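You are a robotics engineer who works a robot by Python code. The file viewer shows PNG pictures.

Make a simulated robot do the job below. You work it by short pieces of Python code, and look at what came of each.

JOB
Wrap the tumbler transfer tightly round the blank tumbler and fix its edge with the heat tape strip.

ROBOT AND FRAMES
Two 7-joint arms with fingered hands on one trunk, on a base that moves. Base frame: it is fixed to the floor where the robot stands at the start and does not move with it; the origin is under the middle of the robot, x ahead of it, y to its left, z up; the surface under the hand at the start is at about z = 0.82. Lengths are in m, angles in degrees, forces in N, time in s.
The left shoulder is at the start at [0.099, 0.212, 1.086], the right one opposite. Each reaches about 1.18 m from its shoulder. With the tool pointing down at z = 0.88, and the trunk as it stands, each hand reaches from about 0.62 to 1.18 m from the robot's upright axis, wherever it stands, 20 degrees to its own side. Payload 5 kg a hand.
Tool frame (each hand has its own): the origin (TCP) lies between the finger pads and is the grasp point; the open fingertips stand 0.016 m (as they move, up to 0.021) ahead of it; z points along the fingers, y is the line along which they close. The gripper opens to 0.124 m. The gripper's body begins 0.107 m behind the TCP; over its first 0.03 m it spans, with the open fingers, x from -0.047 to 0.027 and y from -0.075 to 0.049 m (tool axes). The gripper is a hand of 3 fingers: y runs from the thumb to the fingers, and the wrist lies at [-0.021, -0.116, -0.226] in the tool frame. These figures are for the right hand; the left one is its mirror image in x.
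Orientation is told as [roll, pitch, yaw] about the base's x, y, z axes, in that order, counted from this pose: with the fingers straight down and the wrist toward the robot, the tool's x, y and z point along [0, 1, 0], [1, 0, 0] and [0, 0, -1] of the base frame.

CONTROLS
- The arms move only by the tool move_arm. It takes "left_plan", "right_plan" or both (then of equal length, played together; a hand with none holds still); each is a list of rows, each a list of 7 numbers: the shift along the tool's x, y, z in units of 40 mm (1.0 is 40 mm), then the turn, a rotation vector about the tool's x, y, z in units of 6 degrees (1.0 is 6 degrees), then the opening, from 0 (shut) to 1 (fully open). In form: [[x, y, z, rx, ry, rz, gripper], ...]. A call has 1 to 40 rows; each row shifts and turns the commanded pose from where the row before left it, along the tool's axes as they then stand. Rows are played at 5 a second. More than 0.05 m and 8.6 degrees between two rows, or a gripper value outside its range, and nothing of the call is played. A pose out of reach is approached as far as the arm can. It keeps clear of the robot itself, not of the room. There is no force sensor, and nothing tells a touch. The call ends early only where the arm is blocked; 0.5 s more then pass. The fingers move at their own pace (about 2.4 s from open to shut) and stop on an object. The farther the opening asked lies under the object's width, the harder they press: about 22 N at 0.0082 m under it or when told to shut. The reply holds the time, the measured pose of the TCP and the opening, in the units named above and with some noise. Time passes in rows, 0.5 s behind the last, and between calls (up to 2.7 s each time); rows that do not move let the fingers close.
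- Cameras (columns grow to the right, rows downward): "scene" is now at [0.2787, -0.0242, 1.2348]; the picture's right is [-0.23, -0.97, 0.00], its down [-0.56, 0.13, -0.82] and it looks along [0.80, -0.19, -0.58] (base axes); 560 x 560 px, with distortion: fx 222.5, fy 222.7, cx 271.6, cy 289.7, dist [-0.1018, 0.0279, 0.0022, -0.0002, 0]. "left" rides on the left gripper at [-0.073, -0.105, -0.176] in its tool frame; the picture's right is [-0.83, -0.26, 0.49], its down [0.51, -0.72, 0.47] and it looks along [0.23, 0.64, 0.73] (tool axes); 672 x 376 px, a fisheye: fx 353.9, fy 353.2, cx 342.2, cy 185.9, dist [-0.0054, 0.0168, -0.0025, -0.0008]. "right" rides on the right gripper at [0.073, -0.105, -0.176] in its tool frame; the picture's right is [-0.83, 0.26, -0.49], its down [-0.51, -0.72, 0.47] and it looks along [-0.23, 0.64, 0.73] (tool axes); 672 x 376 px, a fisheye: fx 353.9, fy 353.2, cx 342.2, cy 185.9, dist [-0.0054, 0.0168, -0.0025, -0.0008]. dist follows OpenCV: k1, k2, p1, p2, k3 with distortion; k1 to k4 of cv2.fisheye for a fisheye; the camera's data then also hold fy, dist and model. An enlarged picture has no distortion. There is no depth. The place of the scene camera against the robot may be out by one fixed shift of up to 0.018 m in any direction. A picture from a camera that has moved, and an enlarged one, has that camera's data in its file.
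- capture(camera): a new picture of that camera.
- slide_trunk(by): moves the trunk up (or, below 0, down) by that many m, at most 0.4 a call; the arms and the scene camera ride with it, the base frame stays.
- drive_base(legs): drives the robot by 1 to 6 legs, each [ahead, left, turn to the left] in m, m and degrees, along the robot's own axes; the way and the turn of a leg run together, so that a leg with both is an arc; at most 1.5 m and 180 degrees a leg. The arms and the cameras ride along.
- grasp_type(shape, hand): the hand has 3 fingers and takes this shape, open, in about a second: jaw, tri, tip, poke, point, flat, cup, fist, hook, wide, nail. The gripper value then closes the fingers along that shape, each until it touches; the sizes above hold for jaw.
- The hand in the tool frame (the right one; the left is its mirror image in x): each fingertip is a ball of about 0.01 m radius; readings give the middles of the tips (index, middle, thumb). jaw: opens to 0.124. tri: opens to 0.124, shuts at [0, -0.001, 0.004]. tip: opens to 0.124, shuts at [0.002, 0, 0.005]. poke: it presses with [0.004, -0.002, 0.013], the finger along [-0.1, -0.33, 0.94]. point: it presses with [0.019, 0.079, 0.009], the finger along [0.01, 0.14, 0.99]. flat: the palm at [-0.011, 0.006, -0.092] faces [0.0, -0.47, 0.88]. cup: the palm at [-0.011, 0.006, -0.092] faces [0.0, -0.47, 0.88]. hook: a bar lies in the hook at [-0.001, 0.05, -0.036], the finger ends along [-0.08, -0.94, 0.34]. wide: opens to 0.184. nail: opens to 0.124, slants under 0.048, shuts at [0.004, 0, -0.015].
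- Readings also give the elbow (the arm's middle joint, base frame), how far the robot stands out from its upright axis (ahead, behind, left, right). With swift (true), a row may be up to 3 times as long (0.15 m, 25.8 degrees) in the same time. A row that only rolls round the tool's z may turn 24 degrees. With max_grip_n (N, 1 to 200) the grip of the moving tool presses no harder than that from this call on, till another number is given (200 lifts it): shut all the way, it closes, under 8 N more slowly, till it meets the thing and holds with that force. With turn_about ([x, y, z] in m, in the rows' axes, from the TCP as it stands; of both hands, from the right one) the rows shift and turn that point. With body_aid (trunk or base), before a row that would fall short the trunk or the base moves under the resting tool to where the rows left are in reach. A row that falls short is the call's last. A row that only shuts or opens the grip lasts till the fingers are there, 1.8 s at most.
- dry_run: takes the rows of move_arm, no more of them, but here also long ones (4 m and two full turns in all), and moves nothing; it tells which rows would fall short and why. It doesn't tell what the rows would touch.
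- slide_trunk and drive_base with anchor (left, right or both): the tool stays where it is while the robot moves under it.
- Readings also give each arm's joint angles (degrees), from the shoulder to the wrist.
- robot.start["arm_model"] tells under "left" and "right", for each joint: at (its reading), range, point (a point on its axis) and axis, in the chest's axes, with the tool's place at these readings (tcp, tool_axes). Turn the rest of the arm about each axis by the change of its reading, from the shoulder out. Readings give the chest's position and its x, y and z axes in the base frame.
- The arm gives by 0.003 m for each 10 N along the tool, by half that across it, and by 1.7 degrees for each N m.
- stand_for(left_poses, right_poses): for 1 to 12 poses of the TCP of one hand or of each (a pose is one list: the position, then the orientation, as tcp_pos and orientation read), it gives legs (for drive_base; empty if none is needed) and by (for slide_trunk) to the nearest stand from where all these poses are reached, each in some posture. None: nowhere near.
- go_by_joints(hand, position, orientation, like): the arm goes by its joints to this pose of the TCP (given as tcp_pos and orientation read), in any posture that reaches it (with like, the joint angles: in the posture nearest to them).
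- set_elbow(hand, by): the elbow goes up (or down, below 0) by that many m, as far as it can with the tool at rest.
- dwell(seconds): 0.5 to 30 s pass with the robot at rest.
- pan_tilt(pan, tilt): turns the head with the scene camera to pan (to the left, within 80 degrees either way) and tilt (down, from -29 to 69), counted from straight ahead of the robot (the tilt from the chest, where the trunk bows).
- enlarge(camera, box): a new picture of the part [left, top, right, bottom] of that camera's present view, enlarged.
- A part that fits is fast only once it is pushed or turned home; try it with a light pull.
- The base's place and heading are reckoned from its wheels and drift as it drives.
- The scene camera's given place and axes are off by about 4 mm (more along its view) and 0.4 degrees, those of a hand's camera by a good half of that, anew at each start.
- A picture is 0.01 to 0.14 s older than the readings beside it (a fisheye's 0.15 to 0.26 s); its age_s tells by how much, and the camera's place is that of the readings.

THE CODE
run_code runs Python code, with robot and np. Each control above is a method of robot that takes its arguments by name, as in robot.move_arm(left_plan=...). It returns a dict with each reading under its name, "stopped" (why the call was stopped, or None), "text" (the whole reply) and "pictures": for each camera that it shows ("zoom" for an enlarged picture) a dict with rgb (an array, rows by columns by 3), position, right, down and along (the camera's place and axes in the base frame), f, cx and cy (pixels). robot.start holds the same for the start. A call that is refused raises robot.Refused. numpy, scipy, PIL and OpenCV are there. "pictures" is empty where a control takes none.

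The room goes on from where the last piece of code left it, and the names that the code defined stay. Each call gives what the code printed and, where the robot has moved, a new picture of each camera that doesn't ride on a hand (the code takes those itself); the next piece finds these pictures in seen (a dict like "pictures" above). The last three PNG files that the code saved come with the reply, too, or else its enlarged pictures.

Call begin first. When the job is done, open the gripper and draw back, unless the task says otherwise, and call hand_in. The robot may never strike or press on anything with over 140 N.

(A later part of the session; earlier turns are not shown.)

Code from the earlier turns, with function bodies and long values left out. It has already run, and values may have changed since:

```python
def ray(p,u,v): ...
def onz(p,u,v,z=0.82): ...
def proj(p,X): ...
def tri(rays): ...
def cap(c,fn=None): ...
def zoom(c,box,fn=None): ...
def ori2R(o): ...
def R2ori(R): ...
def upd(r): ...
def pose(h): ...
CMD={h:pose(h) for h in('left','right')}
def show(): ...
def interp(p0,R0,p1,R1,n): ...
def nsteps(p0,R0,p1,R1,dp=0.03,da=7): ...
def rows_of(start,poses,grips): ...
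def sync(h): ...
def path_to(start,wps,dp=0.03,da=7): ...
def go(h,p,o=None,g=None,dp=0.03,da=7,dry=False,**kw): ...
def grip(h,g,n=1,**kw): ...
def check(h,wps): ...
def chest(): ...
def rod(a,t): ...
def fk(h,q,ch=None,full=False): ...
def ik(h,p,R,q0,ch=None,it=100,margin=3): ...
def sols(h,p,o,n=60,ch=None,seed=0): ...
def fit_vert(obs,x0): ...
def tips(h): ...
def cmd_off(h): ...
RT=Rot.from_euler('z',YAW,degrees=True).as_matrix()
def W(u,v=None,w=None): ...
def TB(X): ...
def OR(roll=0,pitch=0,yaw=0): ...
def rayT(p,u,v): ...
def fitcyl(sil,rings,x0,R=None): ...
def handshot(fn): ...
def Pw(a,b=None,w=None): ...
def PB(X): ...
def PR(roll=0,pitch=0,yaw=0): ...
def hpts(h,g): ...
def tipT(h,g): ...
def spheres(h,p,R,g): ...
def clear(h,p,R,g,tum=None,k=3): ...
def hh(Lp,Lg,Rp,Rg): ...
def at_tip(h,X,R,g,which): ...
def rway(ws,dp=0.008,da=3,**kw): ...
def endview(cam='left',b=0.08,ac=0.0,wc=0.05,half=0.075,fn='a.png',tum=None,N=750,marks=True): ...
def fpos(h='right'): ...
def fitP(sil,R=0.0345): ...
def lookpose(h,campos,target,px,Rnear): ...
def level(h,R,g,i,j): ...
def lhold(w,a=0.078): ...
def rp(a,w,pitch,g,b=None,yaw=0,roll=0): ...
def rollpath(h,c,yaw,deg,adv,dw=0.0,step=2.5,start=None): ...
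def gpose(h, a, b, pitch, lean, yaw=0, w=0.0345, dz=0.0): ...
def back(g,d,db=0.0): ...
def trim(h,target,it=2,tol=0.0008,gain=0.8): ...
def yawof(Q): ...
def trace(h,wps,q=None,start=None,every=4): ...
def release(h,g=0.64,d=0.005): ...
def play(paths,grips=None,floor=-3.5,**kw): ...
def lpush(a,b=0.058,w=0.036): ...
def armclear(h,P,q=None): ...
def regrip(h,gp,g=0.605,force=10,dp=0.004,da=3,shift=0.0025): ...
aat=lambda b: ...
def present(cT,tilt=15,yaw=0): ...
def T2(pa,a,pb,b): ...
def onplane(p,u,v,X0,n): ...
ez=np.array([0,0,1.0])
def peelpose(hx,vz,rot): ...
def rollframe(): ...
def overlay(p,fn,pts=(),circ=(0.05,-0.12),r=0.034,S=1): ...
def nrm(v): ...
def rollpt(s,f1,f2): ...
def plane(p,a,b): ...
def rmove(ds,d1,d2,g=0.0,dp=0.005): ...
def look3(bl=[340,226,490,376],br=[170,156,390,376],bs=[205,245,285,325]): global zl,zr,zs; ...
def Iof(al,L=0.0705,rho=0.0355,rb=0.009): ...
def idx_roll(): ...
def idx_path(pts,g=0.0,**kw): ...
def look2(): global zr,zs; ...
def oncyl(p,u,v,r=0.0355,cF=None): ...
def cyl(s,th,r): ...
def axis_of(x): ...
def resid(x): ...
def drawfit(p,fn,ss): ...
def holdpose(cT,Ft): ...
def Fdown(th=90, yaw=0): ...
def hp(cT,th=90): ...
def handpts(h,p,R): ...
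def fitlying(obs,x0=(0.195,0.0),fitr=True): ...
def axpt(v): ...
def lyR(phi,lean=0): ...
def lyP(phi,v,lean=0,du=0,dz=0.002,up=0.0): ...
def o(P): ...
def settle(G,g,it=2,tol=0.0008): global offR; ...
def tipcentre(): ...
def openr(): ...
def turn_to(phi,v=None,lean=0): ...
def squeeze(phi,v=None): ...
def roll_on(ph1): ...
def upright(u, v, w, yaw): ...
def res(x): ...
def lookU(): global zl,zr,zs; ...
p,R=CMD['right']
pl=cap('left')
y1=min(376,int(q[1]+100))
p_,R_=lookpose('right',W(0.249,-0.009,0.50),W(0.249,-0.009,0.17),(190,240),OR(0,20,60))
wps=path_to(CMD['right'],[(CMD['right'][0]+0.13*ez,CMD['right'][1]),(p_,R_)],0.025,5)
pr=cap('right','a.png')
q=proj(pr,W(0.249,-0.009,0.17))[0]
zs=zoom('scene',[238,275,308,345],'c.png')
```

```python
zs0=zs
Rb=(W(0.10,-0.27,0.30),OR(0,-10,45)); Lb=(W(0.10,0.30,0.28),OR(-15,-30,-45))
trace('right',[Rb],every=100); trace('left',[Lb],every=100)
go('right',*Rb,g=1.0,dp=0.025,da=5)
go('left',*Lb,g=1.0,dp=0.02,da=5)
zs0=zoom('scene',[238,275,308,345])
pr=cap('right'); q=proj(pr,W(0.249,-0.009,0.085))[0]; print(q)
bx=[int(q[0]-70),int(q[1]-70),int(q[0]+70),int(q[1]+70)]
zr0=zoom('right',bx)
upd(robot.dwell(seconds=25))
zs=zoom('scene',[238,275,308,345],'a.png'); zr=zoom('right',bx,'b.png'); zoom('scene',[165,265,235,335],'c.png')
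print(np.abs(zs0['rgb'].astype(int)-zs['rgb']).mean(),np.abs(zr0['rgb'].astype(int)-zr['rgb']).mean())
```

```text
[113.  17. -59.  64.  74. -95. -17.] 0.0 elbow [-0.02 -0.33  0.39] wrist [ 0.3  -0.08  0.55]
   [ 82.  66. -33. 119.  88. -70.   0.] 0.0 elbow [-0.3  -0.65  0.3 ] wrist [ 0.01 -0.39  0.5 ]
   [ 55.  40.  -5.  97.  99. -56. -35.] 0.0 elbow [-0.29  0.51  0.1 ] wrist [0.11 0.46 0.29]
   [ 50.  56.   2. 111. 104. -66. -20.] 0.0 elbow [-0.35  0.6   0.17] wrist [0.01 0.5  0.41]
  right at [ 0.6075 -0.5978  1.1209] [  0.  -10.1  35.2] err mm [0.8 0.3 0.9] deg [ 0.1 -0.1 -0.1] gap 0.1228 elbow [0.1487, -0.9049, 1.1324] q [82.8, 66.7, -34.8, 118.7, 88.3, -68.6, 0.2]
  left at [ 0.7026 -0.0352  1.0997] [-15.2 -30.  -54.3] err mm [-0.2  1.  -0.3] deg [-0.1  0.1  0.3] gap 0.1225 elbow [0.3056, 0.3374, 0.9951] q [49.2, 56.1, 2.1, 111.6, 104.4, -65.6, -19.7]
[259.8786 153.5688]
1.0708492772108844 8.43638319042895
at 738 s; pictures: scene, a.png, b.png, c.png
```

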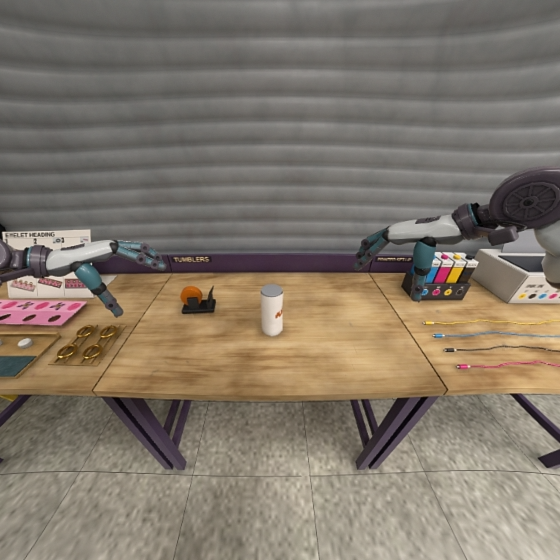

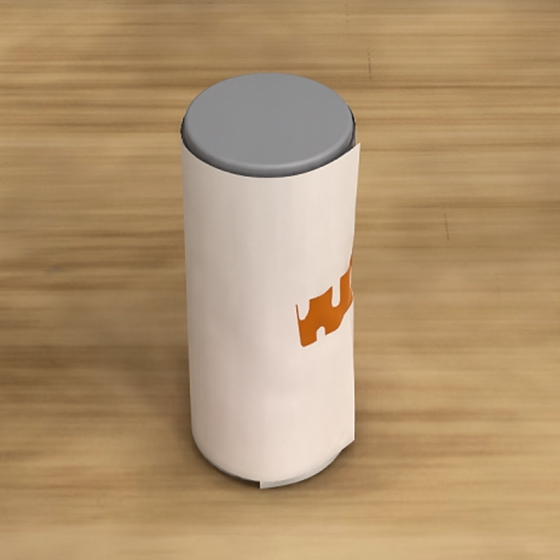

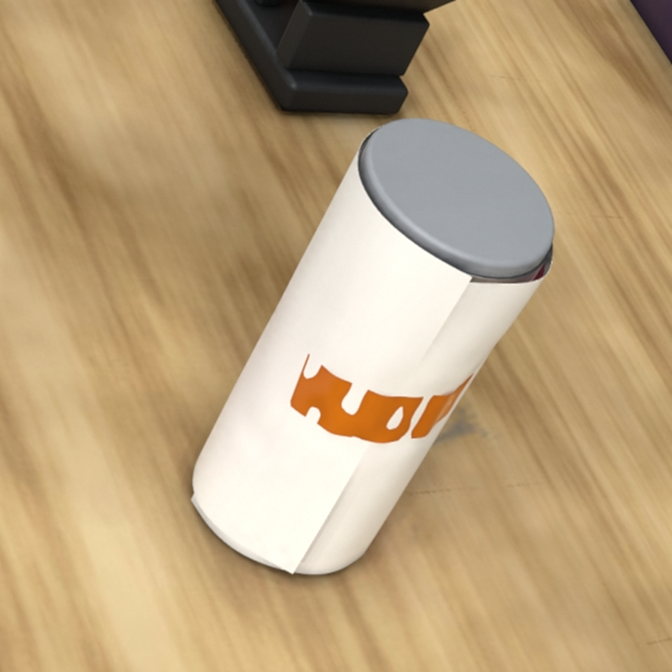

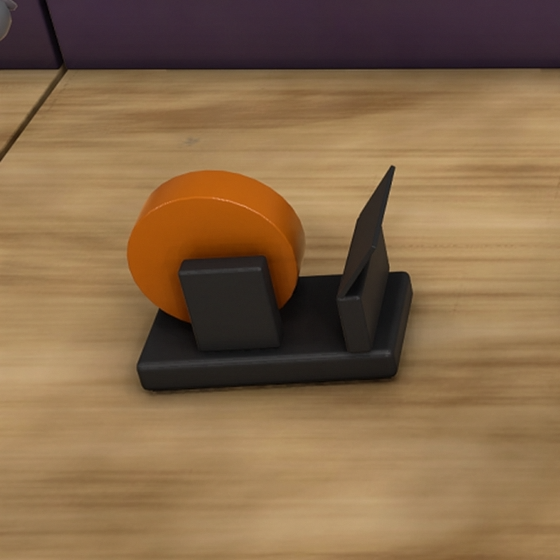

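Request:
hand_in()

```text
Handed in.
```

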